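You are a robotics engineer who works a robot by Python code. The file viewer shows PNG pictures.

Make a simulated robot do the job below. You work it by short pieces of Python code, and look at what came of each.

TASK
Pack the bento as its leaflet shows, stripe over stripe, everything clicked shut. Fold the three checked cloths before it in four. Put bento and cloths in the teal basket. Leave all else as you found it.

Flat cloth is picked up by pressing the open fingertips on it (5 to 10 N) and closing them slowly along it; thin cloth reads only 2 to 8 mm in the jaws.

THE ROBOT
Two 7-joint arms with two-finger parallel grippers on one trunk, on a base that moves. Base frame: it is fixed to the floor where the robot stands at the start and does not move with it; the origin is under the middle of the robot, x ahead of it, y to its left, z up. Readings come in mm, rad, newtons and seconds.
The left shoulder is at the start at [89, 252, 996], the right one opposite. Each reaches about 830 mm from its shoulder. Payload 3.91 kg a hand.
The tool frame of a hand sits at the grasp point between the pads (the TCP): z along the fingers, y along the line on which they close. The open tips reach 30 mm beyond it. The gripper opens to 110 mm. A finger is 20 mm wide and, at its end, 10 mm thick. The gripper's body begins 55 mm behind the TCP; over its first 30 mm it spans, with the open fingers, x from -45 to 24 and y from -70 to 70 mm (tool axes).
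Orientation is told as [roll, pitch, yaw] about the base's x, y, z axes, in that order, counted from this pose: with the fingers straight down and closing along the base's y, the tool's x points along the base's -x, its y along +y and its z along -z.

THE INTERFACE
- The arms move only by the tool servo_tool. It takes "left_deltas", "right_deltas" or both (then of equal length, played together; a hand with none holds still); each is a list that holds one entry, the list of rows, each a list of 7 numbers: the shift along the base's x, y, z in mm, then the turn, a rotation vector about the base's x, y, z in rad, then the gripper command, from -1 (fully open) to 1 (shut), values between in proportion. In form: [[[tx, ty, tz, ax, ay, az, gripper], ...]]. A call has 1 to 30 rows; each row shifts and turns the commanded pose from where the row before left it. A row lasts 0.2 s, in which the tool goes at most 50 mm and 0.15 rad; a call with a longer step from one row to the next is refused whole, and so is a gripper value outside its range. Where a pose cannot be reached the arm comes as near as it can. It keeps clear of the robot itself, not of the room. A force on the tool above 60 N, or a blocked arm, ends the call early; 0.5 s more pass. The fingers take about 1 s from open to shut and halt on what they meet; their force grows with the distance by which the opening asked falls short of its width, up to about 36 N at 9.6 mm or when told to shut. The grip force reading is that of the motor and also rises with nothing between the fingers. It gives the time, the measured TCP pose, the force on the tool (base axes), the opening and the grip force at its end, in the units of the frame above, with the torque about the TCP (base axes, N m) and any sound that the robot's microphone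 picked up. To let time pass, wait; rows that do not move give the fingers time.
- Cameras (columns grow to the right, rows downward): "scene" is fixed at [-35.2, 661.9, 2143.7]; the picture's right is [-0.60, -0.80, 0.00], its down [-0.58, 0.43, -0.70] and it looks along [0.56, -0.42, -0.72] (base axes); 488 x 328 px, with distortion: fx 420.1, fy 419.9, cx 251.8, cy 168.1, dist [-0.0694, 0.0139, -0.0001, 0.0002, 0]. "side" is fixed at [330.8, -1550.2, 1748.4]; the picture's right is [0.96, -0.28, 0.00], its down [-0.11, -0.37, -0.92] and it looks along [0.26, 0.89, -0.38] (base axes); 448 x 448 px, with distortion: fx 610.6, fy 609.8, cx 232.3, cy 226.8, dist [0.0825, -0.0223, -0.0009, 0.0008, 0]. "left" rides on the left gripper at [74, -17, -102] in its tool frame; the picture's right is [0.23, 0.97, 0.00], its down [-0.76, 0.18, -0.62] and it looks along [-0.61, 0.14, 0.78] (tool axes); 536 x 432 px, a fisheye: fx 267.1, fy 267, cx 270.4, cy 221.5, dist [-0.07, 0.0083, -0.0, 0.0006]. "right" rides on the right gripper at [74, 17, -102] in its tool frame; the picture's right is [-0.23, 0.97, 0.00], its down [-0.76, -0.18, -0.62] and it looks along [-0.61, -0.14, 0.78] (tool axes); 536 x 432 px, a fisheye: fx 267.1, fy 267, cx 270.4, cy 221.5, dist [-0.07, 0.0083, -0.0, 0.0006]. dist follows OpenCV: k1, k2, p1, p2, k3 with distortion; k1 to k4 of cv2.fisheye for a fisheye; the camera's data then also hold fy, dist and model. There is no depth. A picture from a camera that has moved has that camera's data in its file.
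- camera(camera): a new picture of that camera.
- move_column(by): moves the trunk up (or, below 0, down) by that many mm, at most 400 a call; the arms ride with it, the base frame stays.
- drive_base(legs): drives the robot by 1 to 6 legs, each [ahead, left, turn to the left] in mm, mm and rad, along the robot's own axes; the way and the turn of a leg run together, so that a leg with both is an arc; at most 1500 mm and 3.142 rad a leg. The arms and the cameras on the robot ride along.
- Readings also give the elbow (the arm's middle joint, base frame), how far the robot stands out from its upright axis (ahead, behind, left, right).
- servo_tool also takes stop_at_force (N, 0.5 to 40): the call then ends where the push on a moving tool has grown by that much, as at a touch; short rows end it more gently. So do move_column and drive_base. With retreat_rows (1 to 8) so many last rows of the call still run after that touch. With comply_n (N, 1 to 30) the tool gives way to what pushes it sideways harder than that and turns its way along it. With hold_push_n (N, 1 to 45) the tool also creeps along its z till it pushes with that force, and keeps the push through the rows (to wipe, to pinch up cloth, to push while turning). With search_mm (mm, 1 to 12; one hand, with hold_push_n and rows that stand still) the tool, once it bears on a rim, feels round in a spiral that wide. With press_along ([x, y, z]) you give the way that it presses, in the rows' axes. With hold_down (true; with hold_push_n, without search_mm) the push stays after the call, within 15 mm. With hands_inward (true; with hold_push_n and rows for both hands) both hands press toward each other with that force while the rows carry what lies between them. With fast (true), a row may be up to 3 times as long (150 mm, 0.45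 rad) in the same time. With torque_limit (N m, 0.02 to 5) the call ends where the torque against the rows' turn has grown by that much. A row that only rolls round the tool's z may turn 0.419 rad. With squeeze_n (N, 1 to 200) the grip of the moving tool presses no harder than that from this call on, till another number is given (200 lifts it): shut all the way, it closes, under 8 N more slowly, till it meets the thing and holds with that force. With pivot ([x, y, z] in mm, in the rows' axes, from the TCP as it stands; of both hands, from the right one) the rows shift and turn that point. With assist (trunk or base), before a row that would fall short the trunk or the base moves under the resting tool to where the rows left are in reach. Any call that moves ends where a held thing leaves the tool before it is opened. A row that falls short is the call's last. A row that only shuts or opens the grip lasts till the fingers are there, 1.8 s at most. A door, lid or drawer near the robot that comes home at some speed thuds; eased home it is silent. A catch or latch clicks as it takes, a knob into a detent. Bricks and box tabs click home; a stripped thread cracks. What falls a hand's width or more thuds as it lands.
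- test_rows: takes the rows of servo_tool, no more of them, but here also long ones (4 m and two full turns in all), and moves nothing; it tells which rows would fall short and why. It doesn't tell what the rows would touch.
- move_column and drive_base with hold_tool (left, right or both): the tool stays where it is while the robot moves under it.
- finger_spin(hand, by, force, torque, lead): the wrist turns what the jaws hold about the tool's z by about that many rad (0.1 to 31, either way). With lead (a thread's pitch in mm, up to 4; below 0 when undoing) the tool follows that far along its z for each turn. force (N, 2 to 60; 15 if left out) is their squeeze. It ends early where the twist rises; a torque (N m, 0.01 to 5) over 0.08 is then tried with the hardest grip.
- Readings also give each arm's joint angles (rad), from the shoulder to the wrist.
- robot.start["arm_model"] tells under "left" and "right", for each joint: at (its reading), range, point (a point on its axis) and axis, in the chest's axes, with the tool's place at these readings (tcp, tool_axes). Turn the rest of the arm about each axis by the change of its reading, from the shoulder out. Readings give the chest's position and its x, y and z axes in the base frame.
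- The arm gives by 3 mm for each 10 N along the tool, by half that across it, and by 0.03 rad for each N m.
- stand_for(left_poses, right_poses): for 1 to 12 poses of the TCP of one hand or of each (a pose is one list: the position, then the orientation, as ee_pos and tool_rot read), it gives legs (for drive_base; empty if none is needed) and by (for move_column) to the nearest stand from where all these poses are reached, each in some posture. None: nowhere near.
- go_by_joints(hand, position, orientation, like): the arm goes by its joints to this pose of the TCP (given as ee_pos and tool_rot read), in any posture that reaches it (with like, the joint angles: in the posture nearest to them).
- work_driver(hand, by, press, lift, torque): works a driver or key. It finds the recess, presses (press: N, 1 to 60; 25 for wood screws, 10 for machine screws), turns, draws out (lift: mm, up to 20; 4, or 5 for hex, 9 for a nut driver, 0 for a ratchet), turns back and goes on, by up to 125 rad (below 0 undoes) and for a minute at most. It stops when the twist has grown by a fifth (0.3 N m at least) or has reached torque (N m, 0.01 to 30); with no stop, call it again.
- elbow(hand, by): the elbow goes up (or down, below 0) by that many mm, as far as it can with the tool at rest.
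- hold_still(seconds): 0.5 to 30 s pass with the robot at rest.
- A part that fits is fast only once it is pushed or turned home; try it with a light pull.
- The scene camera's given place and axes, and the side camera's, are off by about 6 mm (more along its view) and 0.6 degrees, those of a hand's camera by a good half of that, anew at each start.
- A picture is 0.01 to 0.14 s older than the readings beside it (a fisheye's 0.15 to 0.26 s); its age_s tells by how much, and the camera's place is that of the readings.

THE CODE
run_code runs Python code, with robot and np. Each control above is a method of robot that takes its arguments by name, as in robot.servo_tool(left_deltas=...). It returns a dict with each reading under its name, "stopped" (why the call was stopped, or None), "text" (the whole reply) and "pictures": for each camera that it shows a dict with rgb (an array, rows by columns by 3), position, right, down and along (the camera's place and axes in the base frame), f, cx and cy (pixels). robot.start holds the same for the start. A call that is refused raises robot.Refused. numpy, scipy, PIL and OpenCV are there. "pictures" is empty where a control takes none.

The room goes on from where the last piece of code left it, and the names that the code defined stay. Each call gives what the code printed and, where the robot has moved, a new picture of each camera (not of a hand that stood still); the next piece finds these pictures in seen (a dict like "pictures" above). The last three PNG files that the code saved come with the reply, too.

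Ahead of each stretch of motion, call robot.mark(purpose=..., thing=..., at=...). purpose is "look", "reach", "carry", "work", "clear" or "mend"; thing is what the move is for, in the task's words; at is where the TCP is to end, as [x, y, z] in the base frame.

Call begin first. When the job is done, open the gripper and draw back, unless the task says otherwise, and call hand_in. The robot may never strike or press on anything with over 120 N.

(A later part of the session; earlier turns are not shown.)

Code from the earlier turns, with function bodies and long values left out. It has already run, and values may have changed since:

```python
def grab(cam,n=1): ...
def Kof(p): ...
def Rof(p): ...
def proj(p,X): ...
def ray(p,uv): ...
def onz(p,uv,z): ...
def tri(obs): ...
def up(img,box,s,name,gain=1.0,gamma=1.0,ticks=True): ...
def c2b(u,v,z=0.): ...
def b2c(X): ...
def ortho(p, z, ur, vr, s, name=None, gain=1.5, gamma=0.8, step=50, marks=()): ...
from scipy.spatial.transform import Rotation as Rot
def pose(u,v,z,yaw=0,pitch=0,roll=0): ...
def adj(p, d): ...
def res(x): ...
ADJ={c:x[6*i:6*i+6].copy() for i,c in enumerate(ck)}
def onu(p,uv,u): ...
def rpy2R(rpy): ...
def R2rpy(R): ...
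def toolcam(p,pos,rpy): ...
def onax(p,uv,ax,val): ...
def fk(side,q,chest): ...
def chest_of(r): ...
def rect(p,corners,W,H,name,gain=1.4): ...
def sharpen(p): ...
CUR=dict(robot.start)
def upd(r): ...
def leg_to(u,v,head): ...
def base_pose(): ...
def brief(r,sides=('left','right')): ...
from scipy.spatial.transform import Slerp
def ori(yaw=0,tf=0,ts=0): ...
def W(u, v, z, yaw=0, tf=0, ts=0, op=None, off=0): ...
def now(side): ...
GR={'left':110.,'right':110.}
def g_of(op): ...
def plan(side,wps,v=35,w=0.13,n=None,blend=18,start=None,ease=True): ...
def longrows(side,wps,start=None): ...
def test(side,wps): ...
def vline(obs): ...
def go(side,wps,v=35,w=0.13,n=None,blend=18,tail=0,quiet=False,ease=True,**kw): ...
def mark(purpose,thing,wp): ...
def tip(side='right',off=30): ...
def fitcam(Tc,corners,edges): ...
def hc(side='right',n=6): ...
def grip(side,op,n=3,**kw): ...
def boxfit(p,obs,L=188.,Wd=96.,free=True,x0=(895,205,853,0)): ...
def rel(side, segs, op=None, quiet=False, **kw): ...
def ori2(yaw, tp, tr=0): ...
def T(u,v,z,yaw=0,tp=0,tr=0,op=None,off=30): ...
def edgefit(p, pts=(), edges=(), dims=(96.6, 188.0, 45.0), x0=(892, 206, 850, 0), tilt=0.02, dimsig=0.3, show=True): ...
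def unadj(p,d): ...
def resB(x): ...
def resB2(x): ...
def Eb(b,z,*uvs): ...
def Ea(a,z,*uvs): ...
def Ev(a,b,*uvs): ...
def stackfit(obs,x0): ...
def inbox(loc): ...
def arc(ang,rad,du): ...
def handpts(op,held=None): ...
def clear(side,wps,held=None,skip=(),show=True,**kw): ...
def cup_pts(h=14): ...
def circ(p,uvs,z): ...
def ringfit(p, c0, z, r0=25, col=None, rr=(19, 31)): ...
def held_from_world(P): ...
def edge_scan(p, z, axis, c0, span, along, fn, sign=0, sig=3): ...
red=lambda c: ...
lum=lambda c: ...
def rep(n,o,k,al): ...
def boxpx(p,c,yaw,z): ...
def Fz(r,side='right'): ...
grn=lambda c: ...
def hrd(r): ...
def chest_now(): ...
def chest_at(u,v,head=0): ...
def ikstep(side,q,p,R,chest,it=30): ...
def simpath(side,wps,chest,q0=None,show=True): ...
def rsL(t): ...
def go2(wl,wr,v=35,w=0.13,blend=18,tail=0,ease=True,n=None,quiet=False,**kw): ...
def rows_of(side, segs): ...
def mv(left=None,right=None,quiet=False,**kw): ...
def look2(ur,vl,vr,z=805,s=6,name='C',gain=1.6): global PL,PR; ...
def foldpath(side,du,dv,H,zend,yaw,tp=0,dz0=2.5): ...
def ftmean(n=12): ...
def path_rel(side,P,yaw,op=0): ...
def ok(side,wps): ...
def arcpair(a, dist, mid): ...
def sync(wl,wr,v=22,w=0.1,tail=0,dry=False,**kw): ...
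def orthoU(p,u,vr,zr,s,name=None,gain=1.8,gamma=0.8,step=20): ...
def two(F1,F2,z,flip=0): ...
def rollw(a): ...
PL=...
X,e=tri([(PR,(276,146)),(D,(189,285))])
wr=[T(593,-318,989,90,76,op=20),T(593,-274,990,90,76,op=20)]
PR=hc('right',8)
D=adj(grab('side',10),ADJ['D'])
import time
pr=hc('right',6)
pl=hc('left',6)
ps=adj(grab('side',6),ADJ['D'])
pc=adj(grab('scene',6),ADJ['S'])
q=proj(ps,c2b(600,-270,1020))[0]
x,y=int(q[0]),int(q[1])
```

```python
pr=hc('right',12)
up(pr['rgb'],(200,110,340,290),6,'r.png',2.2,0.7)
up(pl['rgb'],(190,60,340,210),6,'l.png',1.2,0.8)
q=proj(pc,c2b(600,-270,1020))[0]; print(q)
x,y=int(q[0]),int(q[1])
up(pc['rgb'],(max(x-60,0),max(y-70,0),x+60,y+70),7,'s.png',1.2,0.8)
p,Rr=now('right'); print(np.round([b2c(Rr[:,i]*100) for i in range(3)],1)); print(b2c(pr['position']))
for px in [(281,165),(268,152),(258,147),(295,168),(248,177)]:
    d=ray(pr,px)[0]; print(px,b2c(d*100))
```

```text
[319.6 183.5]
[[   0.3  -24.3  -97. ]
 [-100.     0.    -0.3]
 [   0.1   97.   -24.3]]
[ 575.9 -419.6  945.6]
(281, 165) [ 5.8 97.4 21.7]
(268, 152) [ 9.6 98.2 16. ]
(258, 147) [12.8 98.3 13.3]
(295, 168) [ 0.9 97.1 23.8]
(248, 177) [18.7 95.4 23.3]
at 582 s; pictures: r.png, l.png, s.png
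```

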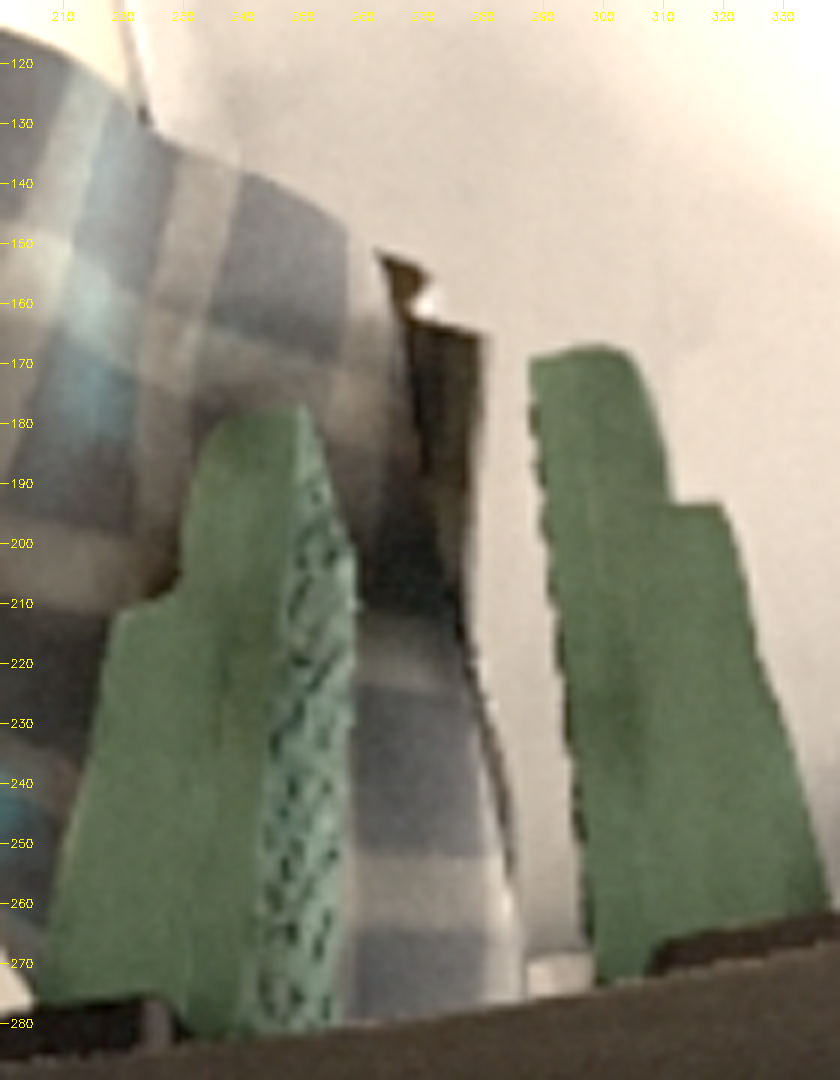

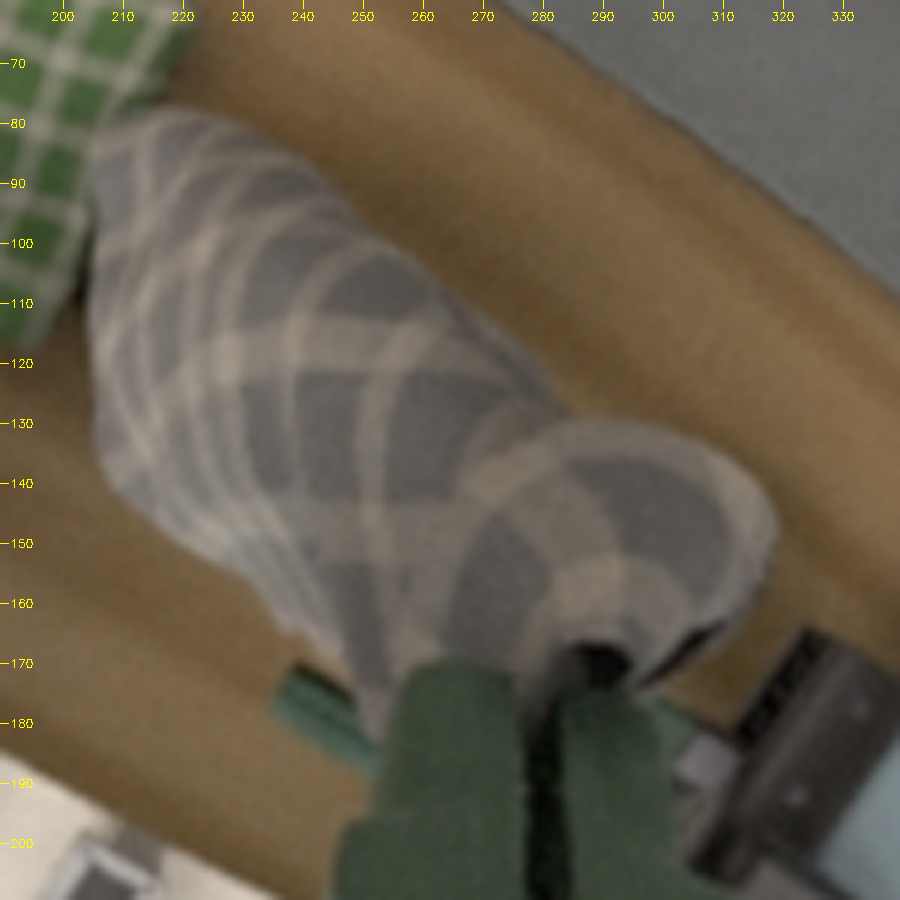

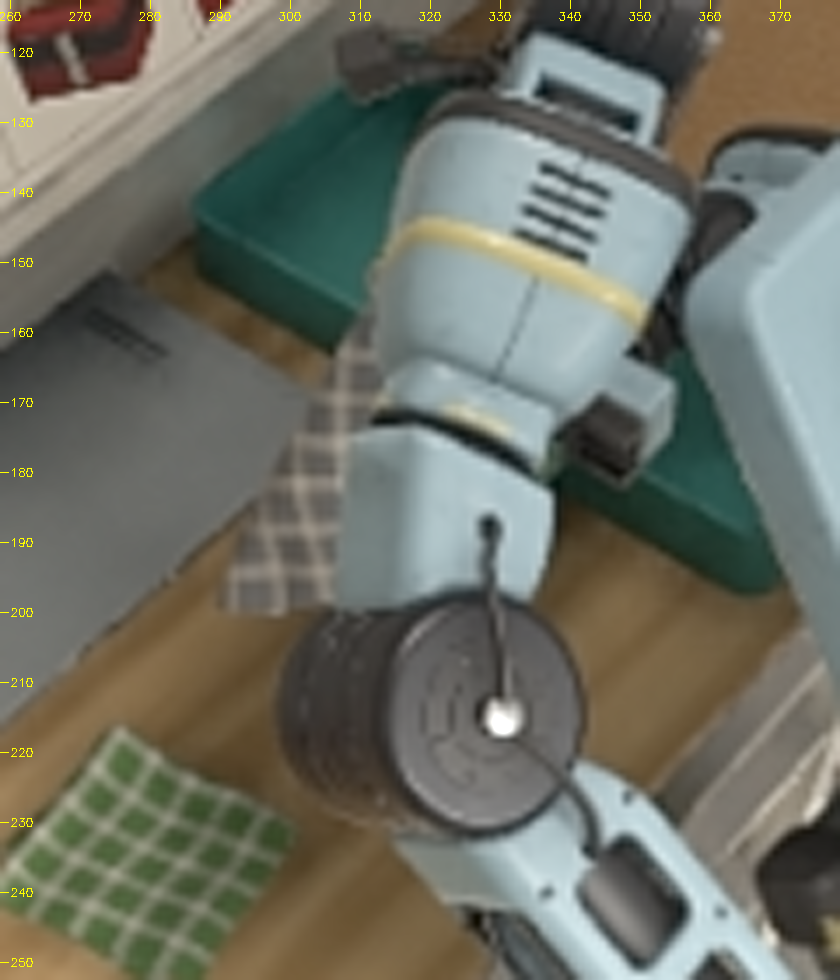

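```python
wp=[T(590,-290,992,90,76,op=22),T(578,-294,993,90,76,op=28)]
print(ok('right',wp))
mark('mend','grey cloth',wp[-1])
r=go('right',wp,v=12,blend=6,tail=4)
pr=hc('right',8); pl=hc('left',8)
up(pr['rgb'],(170,90,340,290),5,'r.png',2.2,0.7)
up(pl['rgb'],(190,60,340,210),6,'l.png',1.2,0.8)
print(tip('right'))
```

```text
True
t 583.4 stopped: None
  right uvz [ 577.6 -323.  1000.3] rpy_c [ -1.  -75.9  90.9] F_uvz [ 0.2  2.6 -7.6] T [0.93, 0.08, 0.0] open 28.9 gf 0.0 q [2.01, 0.73, -1.19, 2.02, 2.1, -0.62, -0.53] elb [ 458.  -778.2  959.2]
  | right joints allow a turn about the tool's z of: [4.014, -2.618] | stops so far: 1
[ 577.7 -293.9  993. ]
at 584 s; pictures: scene, right, side, r.png, l.png
```

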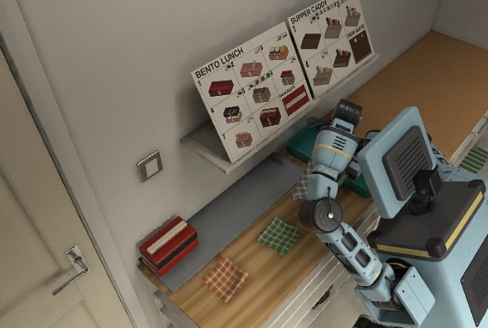

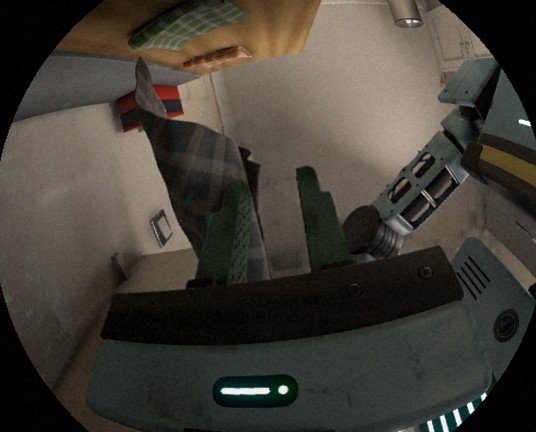

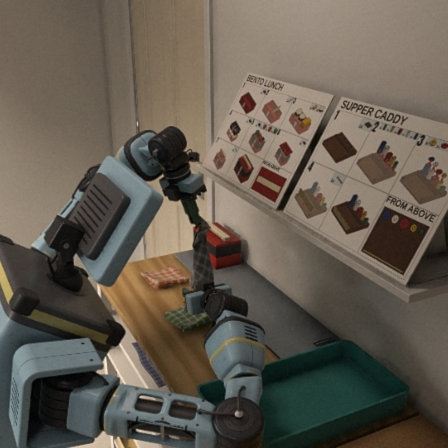

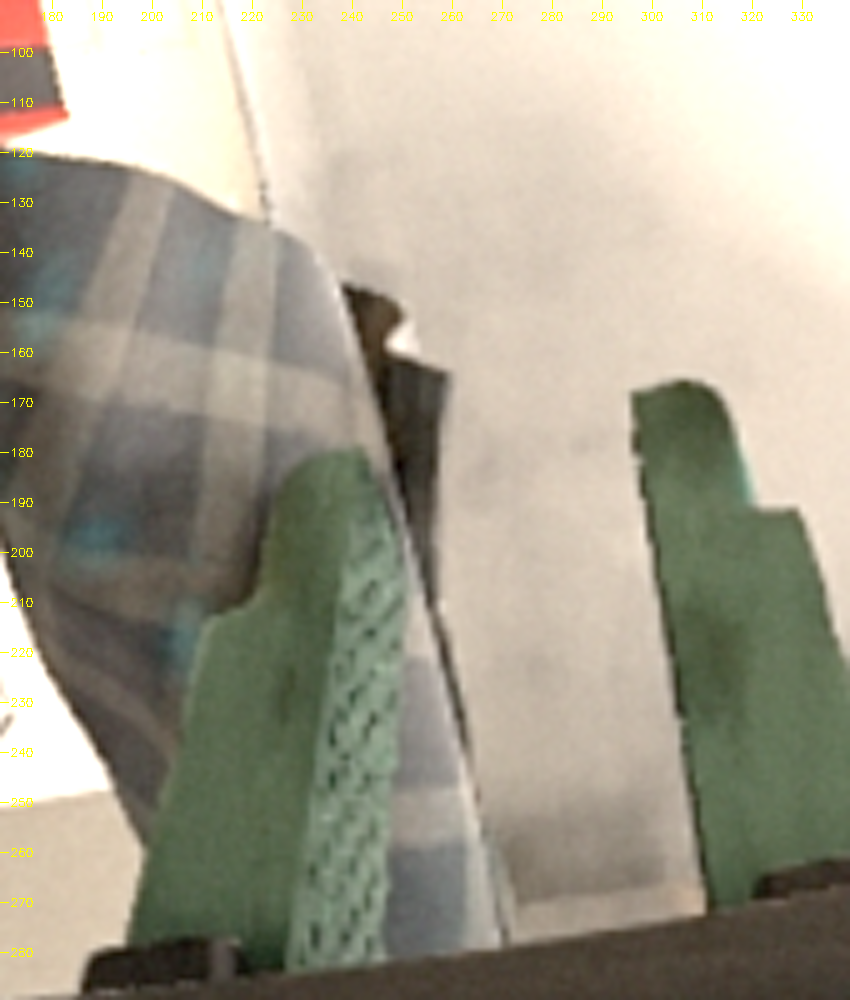

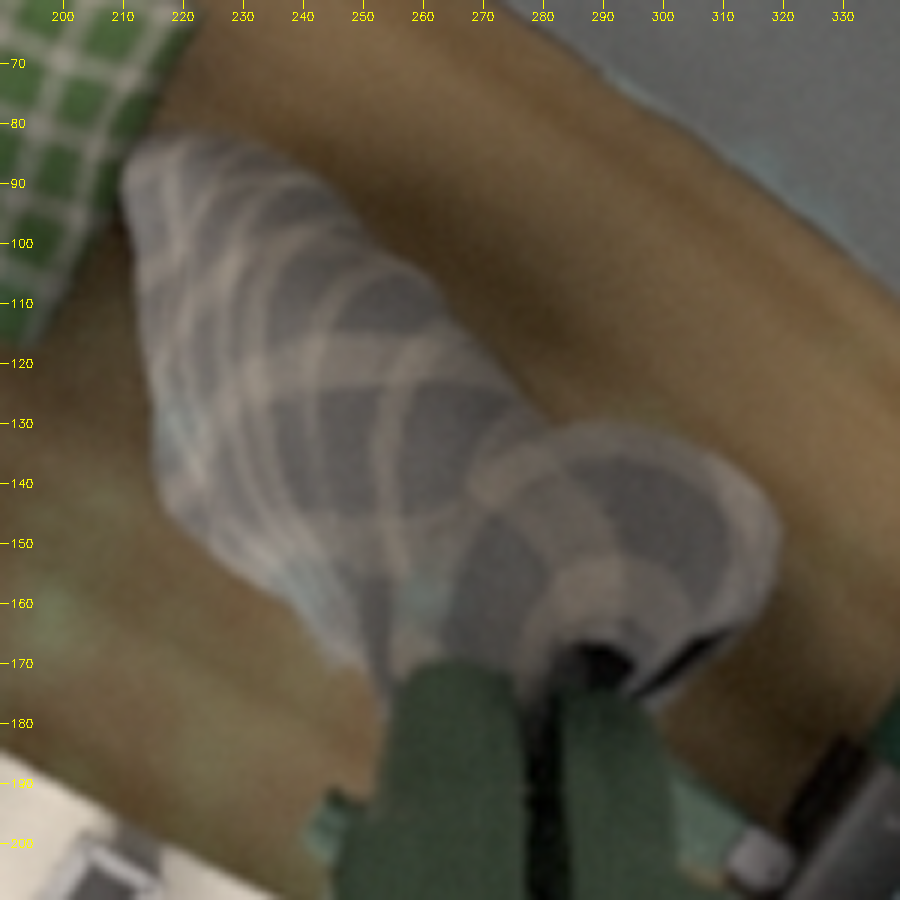

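```python
def onv(p,px,v):
    d=ray(p,px)[0]; o=np.array(p['position']); dc=b2c(d*1000)/1000; oc=b2c(o); t=(v-oc[1])/dc[1]; return np.round(oc+dc*t,1)
X,res=tri([(pr,(259,164)),(pl,(245,169))]); print(b2c(X),res)
for px in [(259,164),(257,185),(257,210),(264,240),(247,160),(243,160),(248,185),(238,146)]:
    print(px,onv(pr,px,-277),onv(pr,px,-265))
for px in [(242,180),(251,200),(296,168),(225,187)]: print('finger',px,onv(pr,px,-296))
```

```text
[ 584.1 -287.1  979.5] [array([-1.7,  0.2]), array([-0.5,  0.6])]
(259, 164) [ 584.6 -277.   981.6] [ 586.3 -265.   984.1]
(257, 185) [ 589.  -277.   994.9] [ 591.  -265.   998.3]
(257, 210) [ 593.  -277.  1011.8] [ 595.3 -265.  1016.5]
(264, 240) [ 593.5 -277.  1034.8] [ 595.8 -265.  1041.2]
(247, 160) [ 591.3 -277.   977.5] [ 593.6 -265.   979.6]
(243, 160) [ 593.8 -277.   976.9] [ 596.2 -265.   979. ]
(248, 185) [ 594.6 -277.   993.7] [ 597.1 -265.   997. ]
(238, 146) [ 594.7 -277.   967.4] [ 597.2 -265.   968.8]
finger (242, 180) [ 593.4 -296.   984.8]
finger (251, 200) [ 591.2 -296.   997.6]
finger (296, 168) [ 562.3 -296.   984. ]
finger (225, 187) [ 604.2 -296.   986.8]
at 584 s; pictures: none, as the robot has not moved
```

```python
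wp=[T(579,-284,990,90,76,op=28),T(580,-263,989,90,76,op=28)]
print(ok('right',wp))
mark('reach','grey cloth corner',wp[-1])
r=go('right',wp,v=10,blend=6,tail=3)
pr=hc('right',8); pl=hc('left',8)
up(pr['rgb'],(170,90,340,290),5,'r.png',2.2,0.7)
up(pl['rgb'],(190,60,340,210),6,'l.png',1.2,0.8)
print(tip('right'))
```

```text
True
t 585.3 stopped: None
  right uvz [ 581.  -292.   995.5] rpy_c [  0.2 -76.3  90.2] F_uvz [-0.1  2.8 -7.5] T [0.92, 0.08, -0.02] open 28.9 gf 0.1 q [2.05, 0.65, -1.25, 1.98, 2.07, -0.56, -0.52] elb [ 474.7 -755.   963.9]
  | right joints allow a turn about the tool's z of: [4.014, -2.618] | stops so far: 1
[ 580.8 -262.8  988.4]
at 586 s; pictures: scene, right, side, r.png, l.png
```

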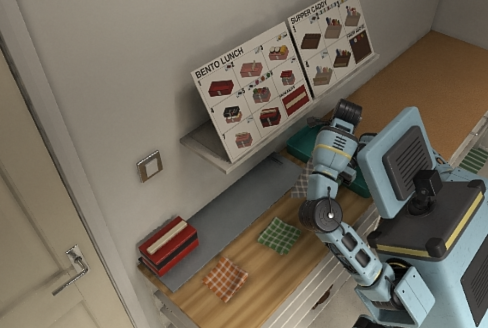

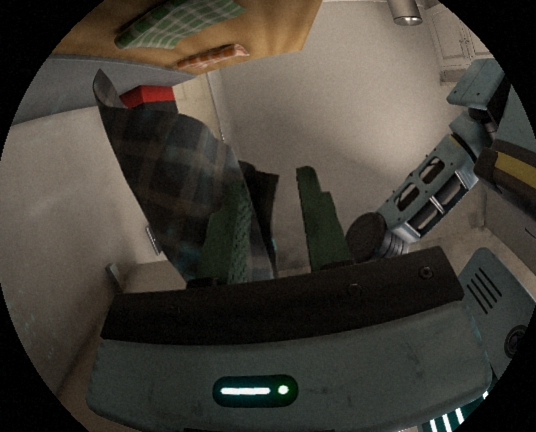

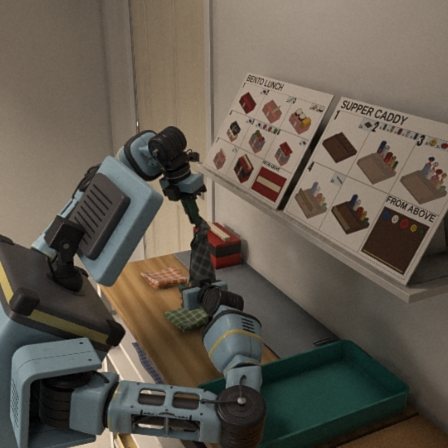

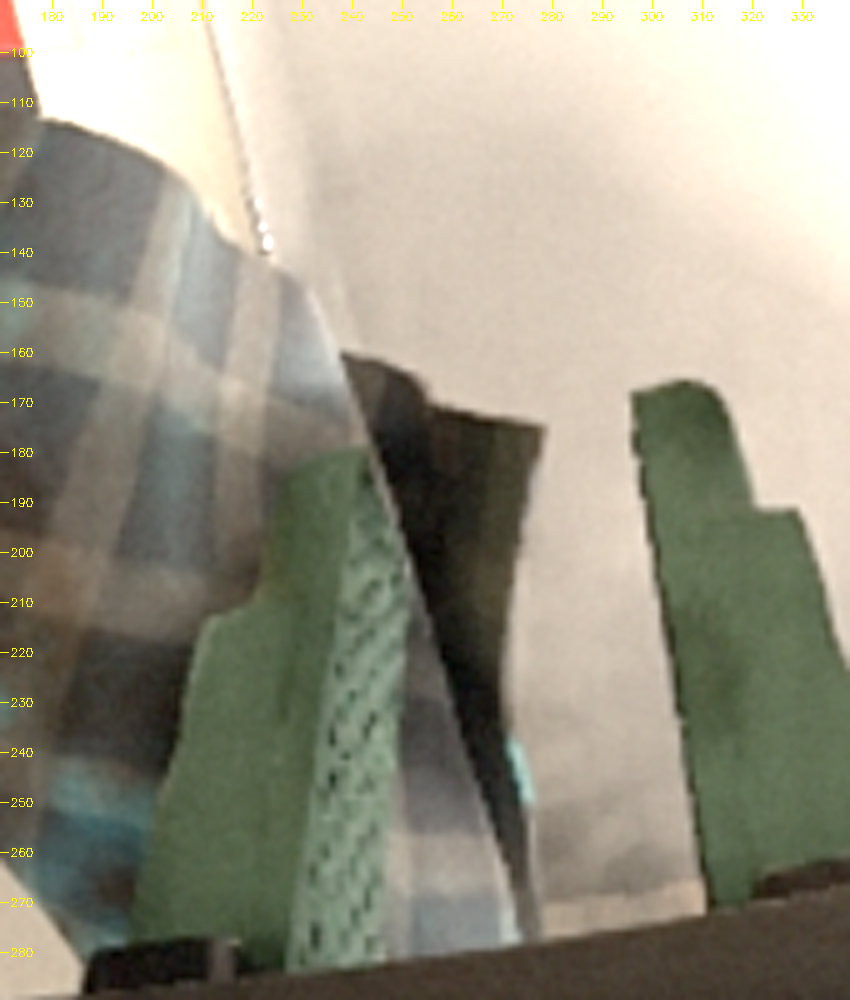

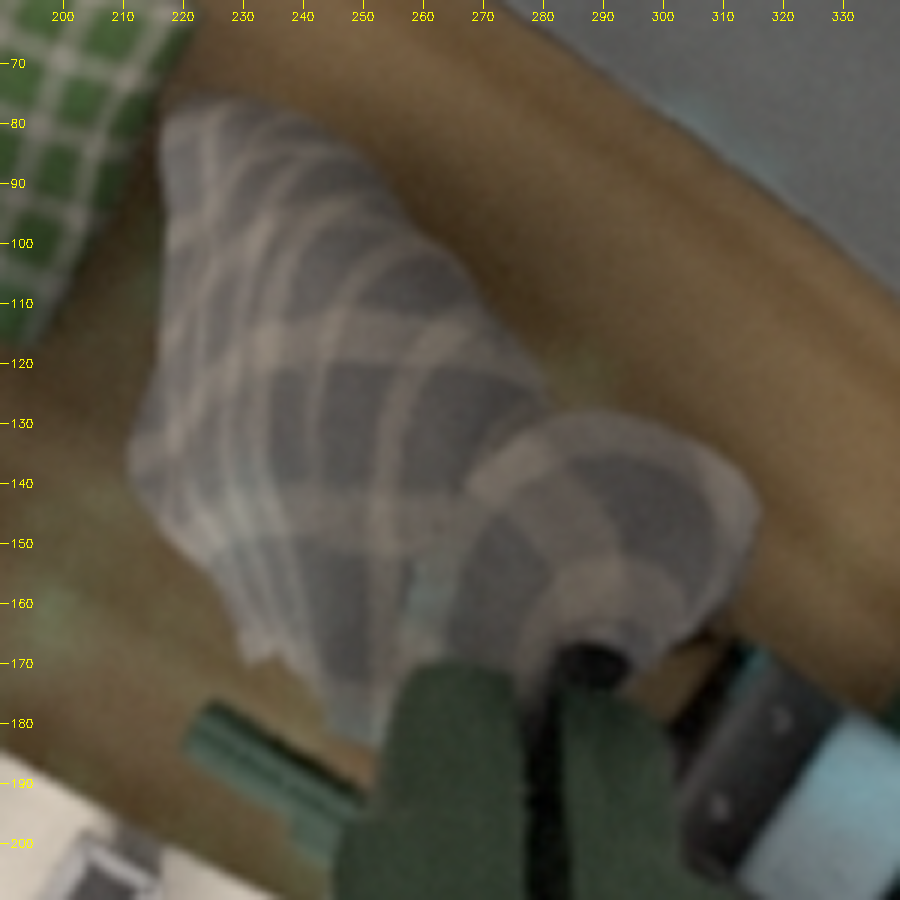

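```python
X,res=tri([(pr,(278,175)),(pl,(231,170))]); print(b2c(X),res)
wp=[T(577,-262,990,90,76,op=16),T(577,-254,991,90,76,op=16)]
r=go('right',wp,v=4,blend=3,tail=4)
pr=hc('right',8); pl=hc('left',8)
up(pr['rgb'],(170,90,340,290),5,'r.png',2.2,0.7)
up(pl['rgb'],(190,60,340,210),6,'l.png',1.2,0.8)
print(tip('right'))
```

```text
[ 575.2 -272.3  979.6] [array([ 0., -0.]), array([ 0., -0.])]
t 587.5 stopped: None
  right uvz [ 576.9 -283.5  998.2] rpy_c [  1.6 -75.9  88.4] F_uvz [-0.1  2.8 -7.6] T [0.93, 0.08, -0.03] open 15.9 gf 0.1 q [2.08, 0.64, -1.28, 1.99, 2.03, -0.54, -0.45] elb [ 478.5 -750.7  971.9]
  | right joints allow a turn about the tool's z of: [4.014, -2.618] | stops so far: 1
[ 576.9 -254.4  990.9]
at 588 s; pictures: scene, right, side, r.png, l.png
```

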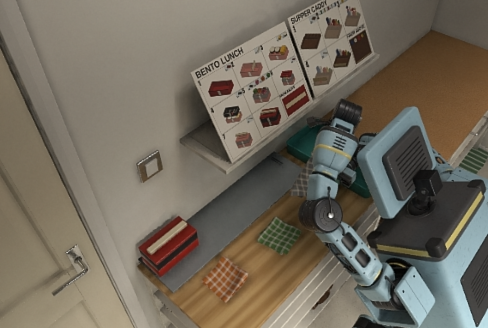

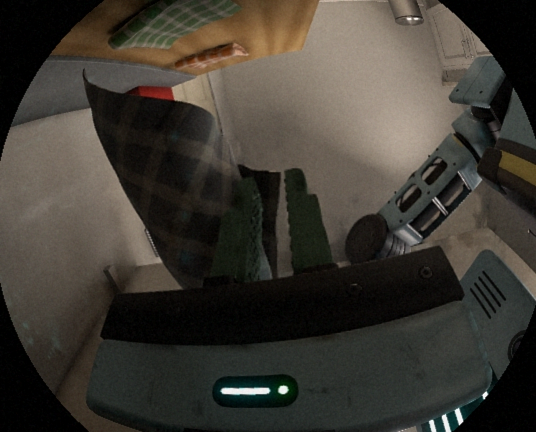

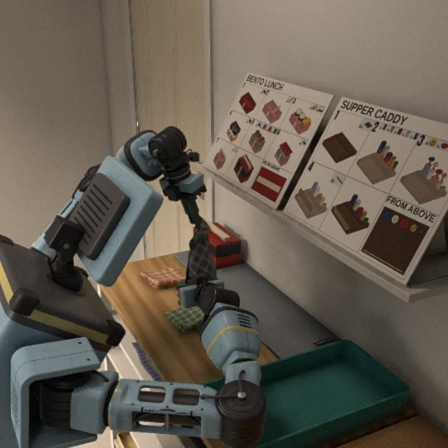

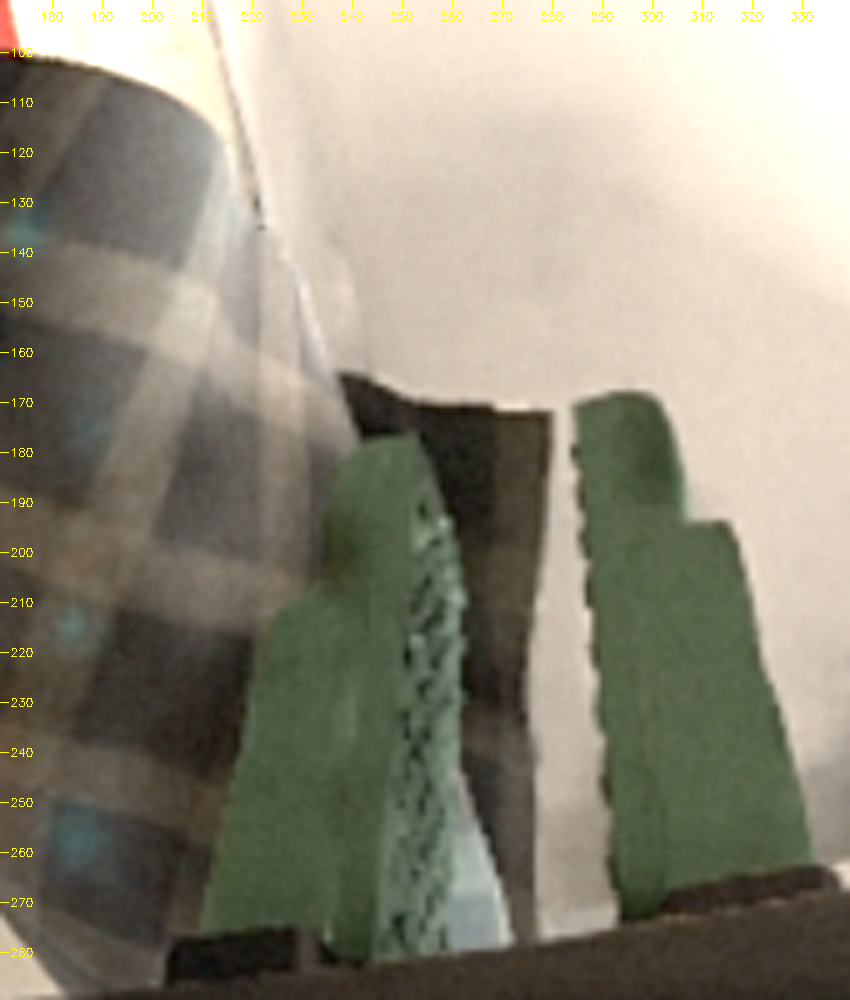

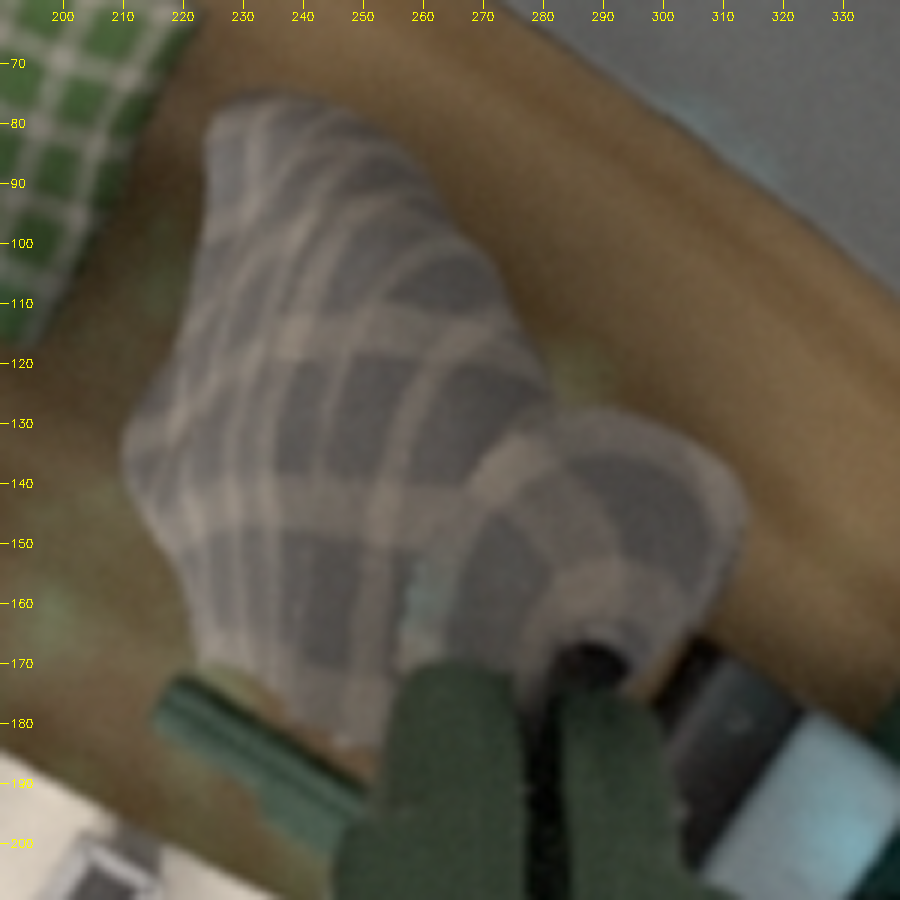

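```python
X,res=tri([(pr,(280,172)),(pl,(223,171))]); print(b2c(X),res)
X,res=tri([(pr,(284.5,171)),(pl,(220,172))]); print('finger tip corner',b2c(X),res)
X,res=tri([(pr,(237,164)),(pl,(210,135))]); print('far',b2c(X),res)
up(pl['rgb'],(200,140,270,200),12,'l.png',1.6,0.8)
up(pr['rgb'],(230,150,310,250),9,'r.png',3.5,0.7)
```

```text
[ 569.7 -263.9  981.2] [array([ 0.5, -0. ]), array([ 0.1, -0.2])]
finger tip corner [ 567.1 -261.1  981.9] [array([ 1., -0.]), array([ 0.2, -0.4])]
far [ 600.2 -226.1  978.7] [array([-0.7,  0.1]), array([-0.2,  0.3])]
at 588 s; pictures: l.png, r.png
```

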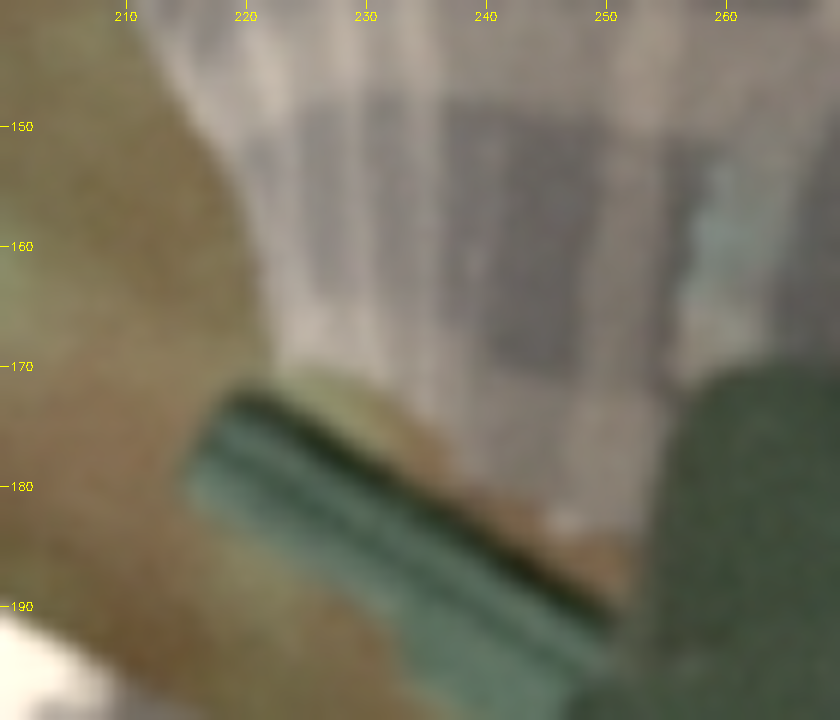

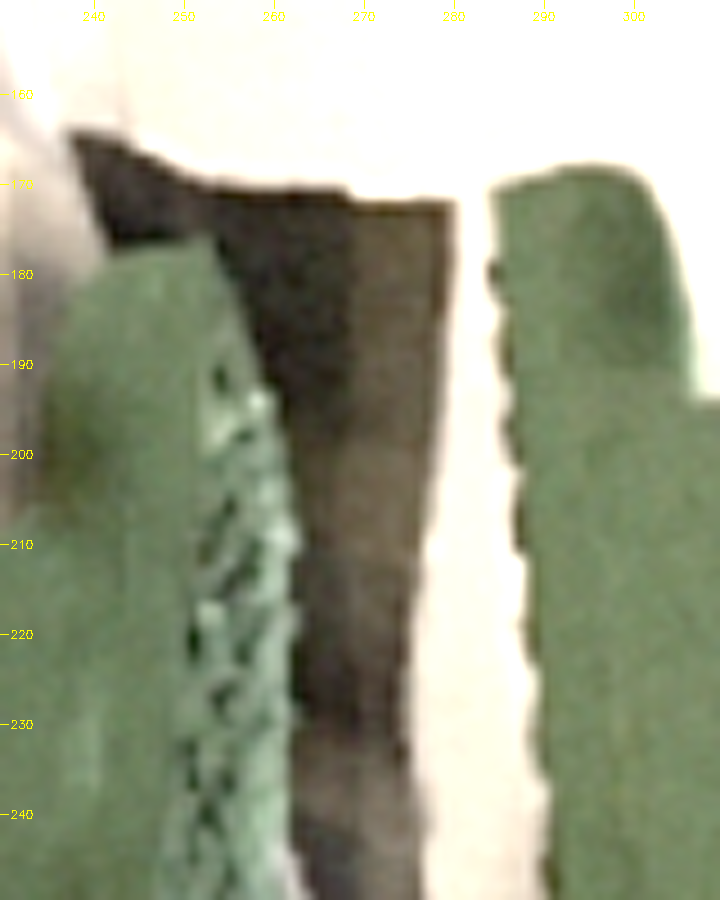

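```python
p0,R0=now('left'); tp0=p0+R0[:,2]*30
R2=R0@Rot.from_euler('z',-15,degrees=True).as_matrix()
wl=[(tp0-R2[:,2]*30,R2,0)]; wr=[T(579,-268,990,90,76,op=16)]
print(ok('left',wl),ok('right',wr))
r=sync(wl,wr,v=5,w=0.07,tail=4)
pr=hc('right',8); pl=hc('left',8)
up(pr['rgb'],(170,90,340,290),5,'r.png',2.2,0.7)
up(pl['rgb'],(190,60,340,220),6,'l.png',1.2,0.8)
```

```text
True True
rows 5 tip distance 182.0 182.0
t 589.4 stopped: None
  left uvz [ 600.3 -265.2 1198.4] rpy_c [  12.6   13.2 -141.9] F_uvz [-0.7  0.2 -0.8] T [-0.01, -0.1, -0.03] open 2.1 gf 35.9 q [2.92, 0.26, -1.39, 1.29, -1.23, 1.92, 1.78] elb [ 440.7  -15.2 1218.9]
  right uvz [ 579.1 -296.3  997.9] rpy_c [ -1.3 -76.   91.2] F_uvz [-0.1  2.8 -7.4] T [0.91, 0.08, -0.03] open 15.9 gf 0.1 q [2.06, 0.67, -1.25, 2.0, 2.05, -0.56, -0.49] elb [ 472.9 -759.7  965.9]
  | left joints allow a turn about the tool's z of: [4.712, -1.222] | right joints allow a turn about the tool's z of: [4.014, -2.618] | stops so far: 1
  tips [ 609.6 -266.2 1169.9] [ 579.2 -267.2  990.6]
at 590 s; pictures: scene, right, left, side, r.png, l.png
```

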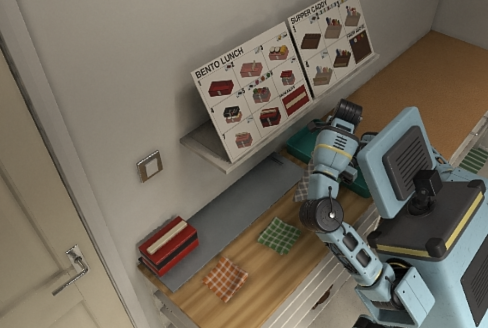

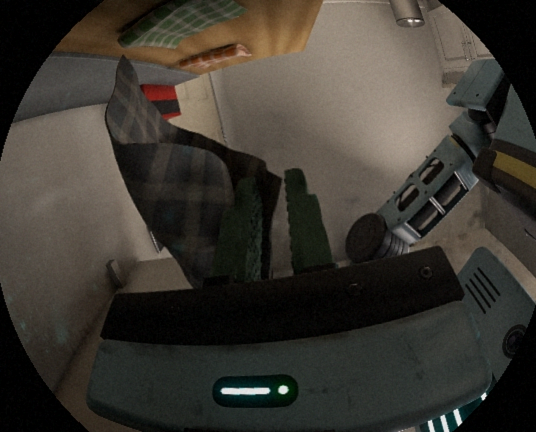

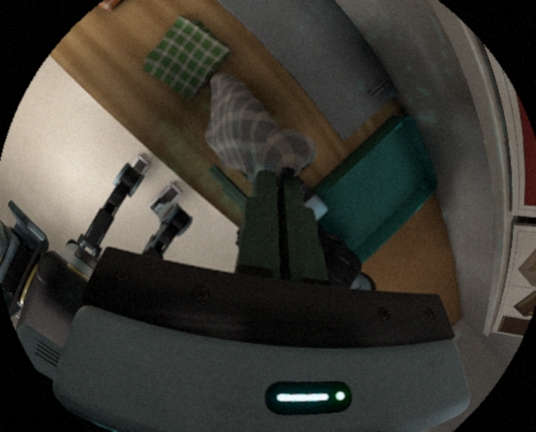

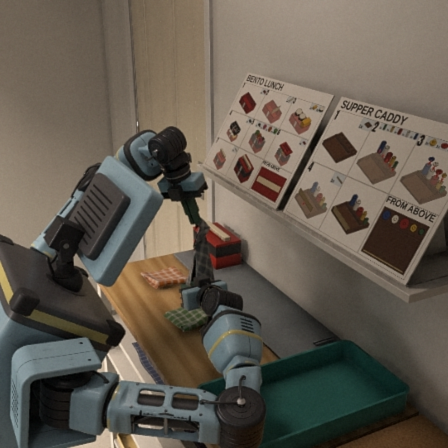

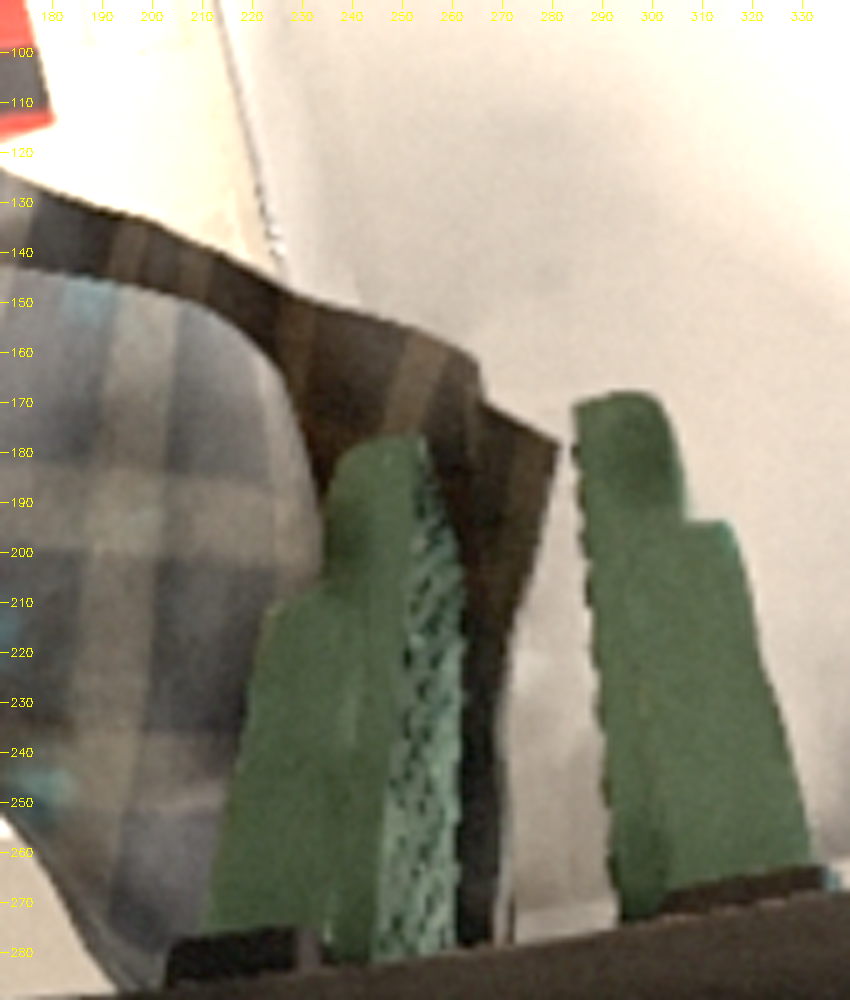

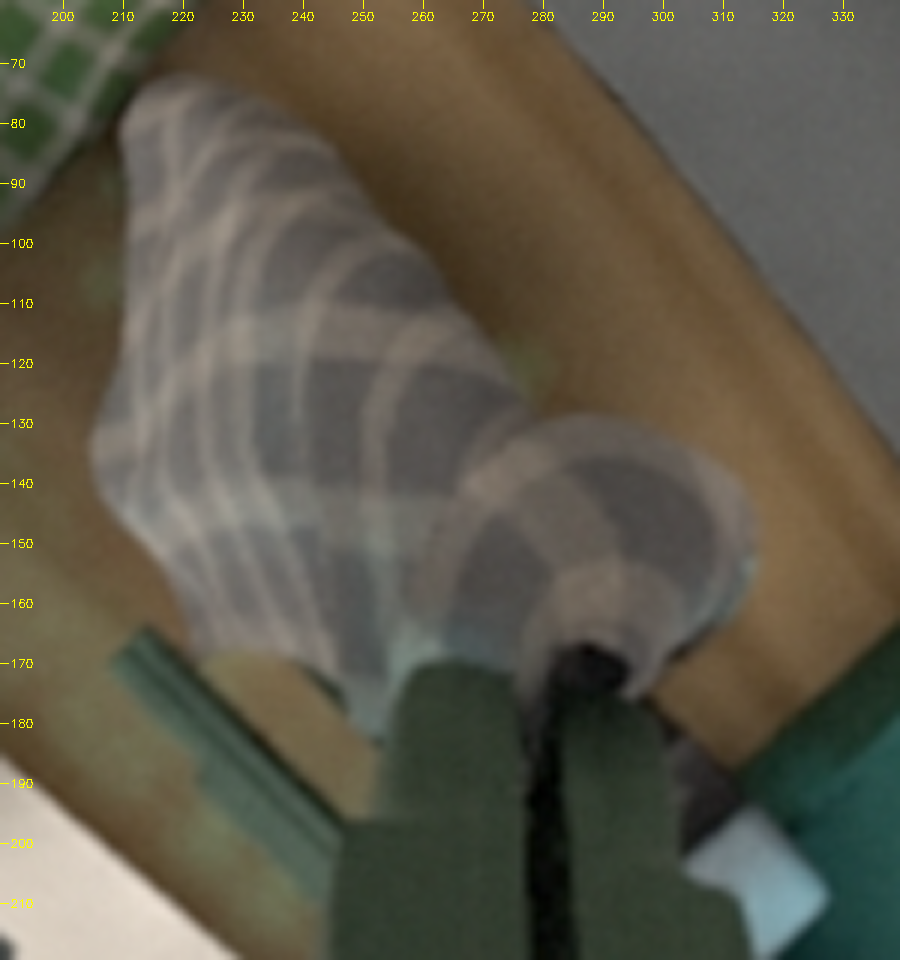

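```python
r=mv(right=[(0,0,0,1,0),(0,0,0,3,0)])
pr=hc('right',4); pl=hc('left',4)
up(pr['rgb'],(170,90,340,290),5,'r.png',2.2,0.7)
print(robot.start['arm_model']['left'][-1] if isinstance(robot.start['arm_model']['left'],list) else '')
```

```text
t 590.9 None []
   right tip [ 579.1 -267.1  990.6] F [ 0.2  2.8 -7.5] T [0.92, 0.08, 0.0] open 1.8 gf 34.0
at 591 s; pictures: scene, right, side, r.png
```

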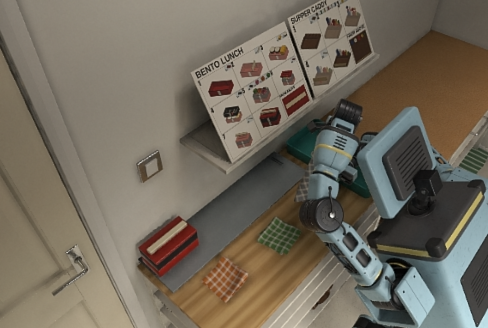

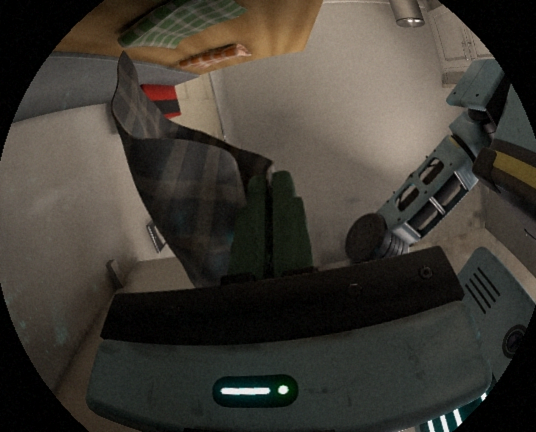

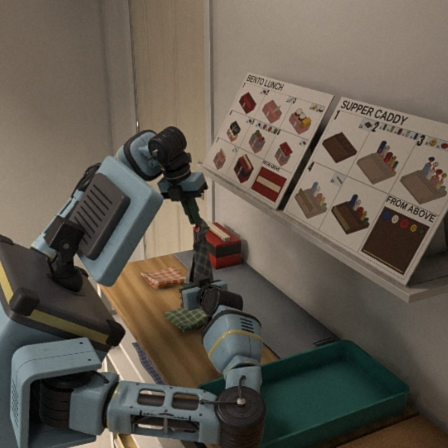

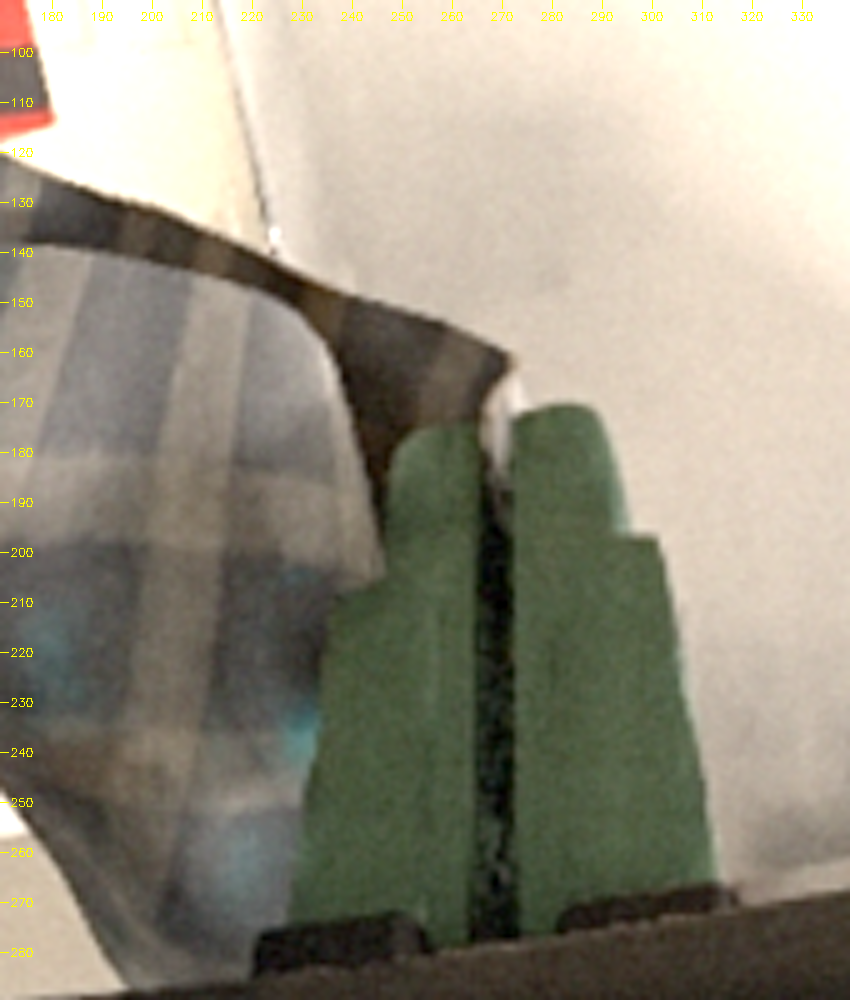

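```python
def blendR(R0,R1,f): return Slerp([0,1],Rot.from_matrix([R0,R1]))(f).as_matrix()
def TP(P,Rm,op=None): return (c2b(*P)-Rm[:,2]*30,Rm,op)
RL0=now('left')[1]; RL1=ori2(180,0,0); RR0=now('right')[1]; RR1=ori2(90,0,0)
wl=[TP((593,-245,1163),blendR(RL0,RL1,1/3)),TP((576,-237,1132),blendR(RL0,RL1,2/3)),TP((560,-243,1089),RL1)]
wr=[TP((576,-336,1003),blendR(RR0,RR1,1/3)),TP((568,-400,1038),blendR(RR0,RR1,2/3)),TP((560,-437,1085),RR1)]
print(robot.test_rows(left_deltas=[longrows('left',wl)],right_deltas=[longrows('right',wr)])['text'])
sync(wl,wr,dry=True)
```

```text
every row is in reach
rows 15 tip distance 181.0 194.0
every row is in reach
at 591 s; pictures: scene, side
```

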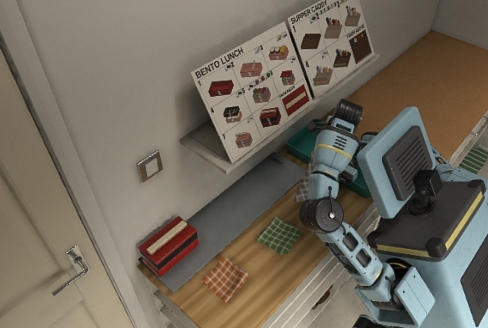

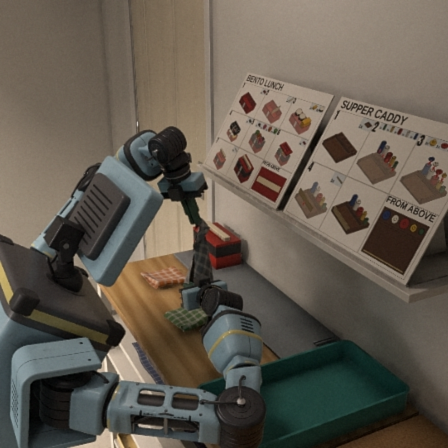

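```python
print(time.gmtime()[3:6],tip('left'),tip('right'),CUR['left_opening'],CUR['right_opening'])
mark('work','grey cloth',wr[-1])
r=sync(wl,wr,v=20,w=0.1,tail=4)
pr=hc('right',4); pl=hc('left',4); ps=adj(grab('side',4),ADJ['D']); pc=adj(grab('scene',4),ADJ['S'])
up(pr['rgb'],(100,0,440,300),3,'r.png',1.3,0.8)
up(pl['rgb'],(100,0,440,300),3,'l.png',1.3,0.8)
up(ps['rgb'],(130,200,290,400),5,'s.png',1.2,0.8)
```

```text
(15, 23, 12) [ 609.5 -266.3 1169.9] [ 579.1 -267.1  990.6] 2.1 1.8
rows 15 tip distance 181.0 194.0
t 594.8 stopped: None
  left uvz [ 559.3 -244.9 1119.6] rpy_c [   0.9    0.1 -180. ] F_uvz [-0.3 -8.8  0.6] T [-0.28, 0.01, 0.01] open 2.1 gf 36.3 q [2.72, 0.36, -1.3, 1.51, -1.06, 2.0, 1.35] elb [ 473.4   16.2 1164. ]
  right uvz [ 559.2 -435.9 1115.2] rpy_c [ 0.1 -0.4 90.2] F_uvz [ 2.5 10.1 -7.1] T [0.08, 0.36, 0.0] open 1.8 gf 34.8 q [2.81, 0.45, -1.44, 1.56, 2.16, -1.93, -0.32] elb [ 447.8 -695.8 1179.1]
  | left joints allow a turn about the tool's z of: [4.363, -1.745] | right joints allow a turn about the tool's z of: [3.316, -2.618] | stops so far: 1
  tips [ 559.3 -245.4 1089.6] [ 559.1 -435.7 1085.2]
at 596 s; pictures: scene, right, left, side, r.png, l.png, s.png
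```

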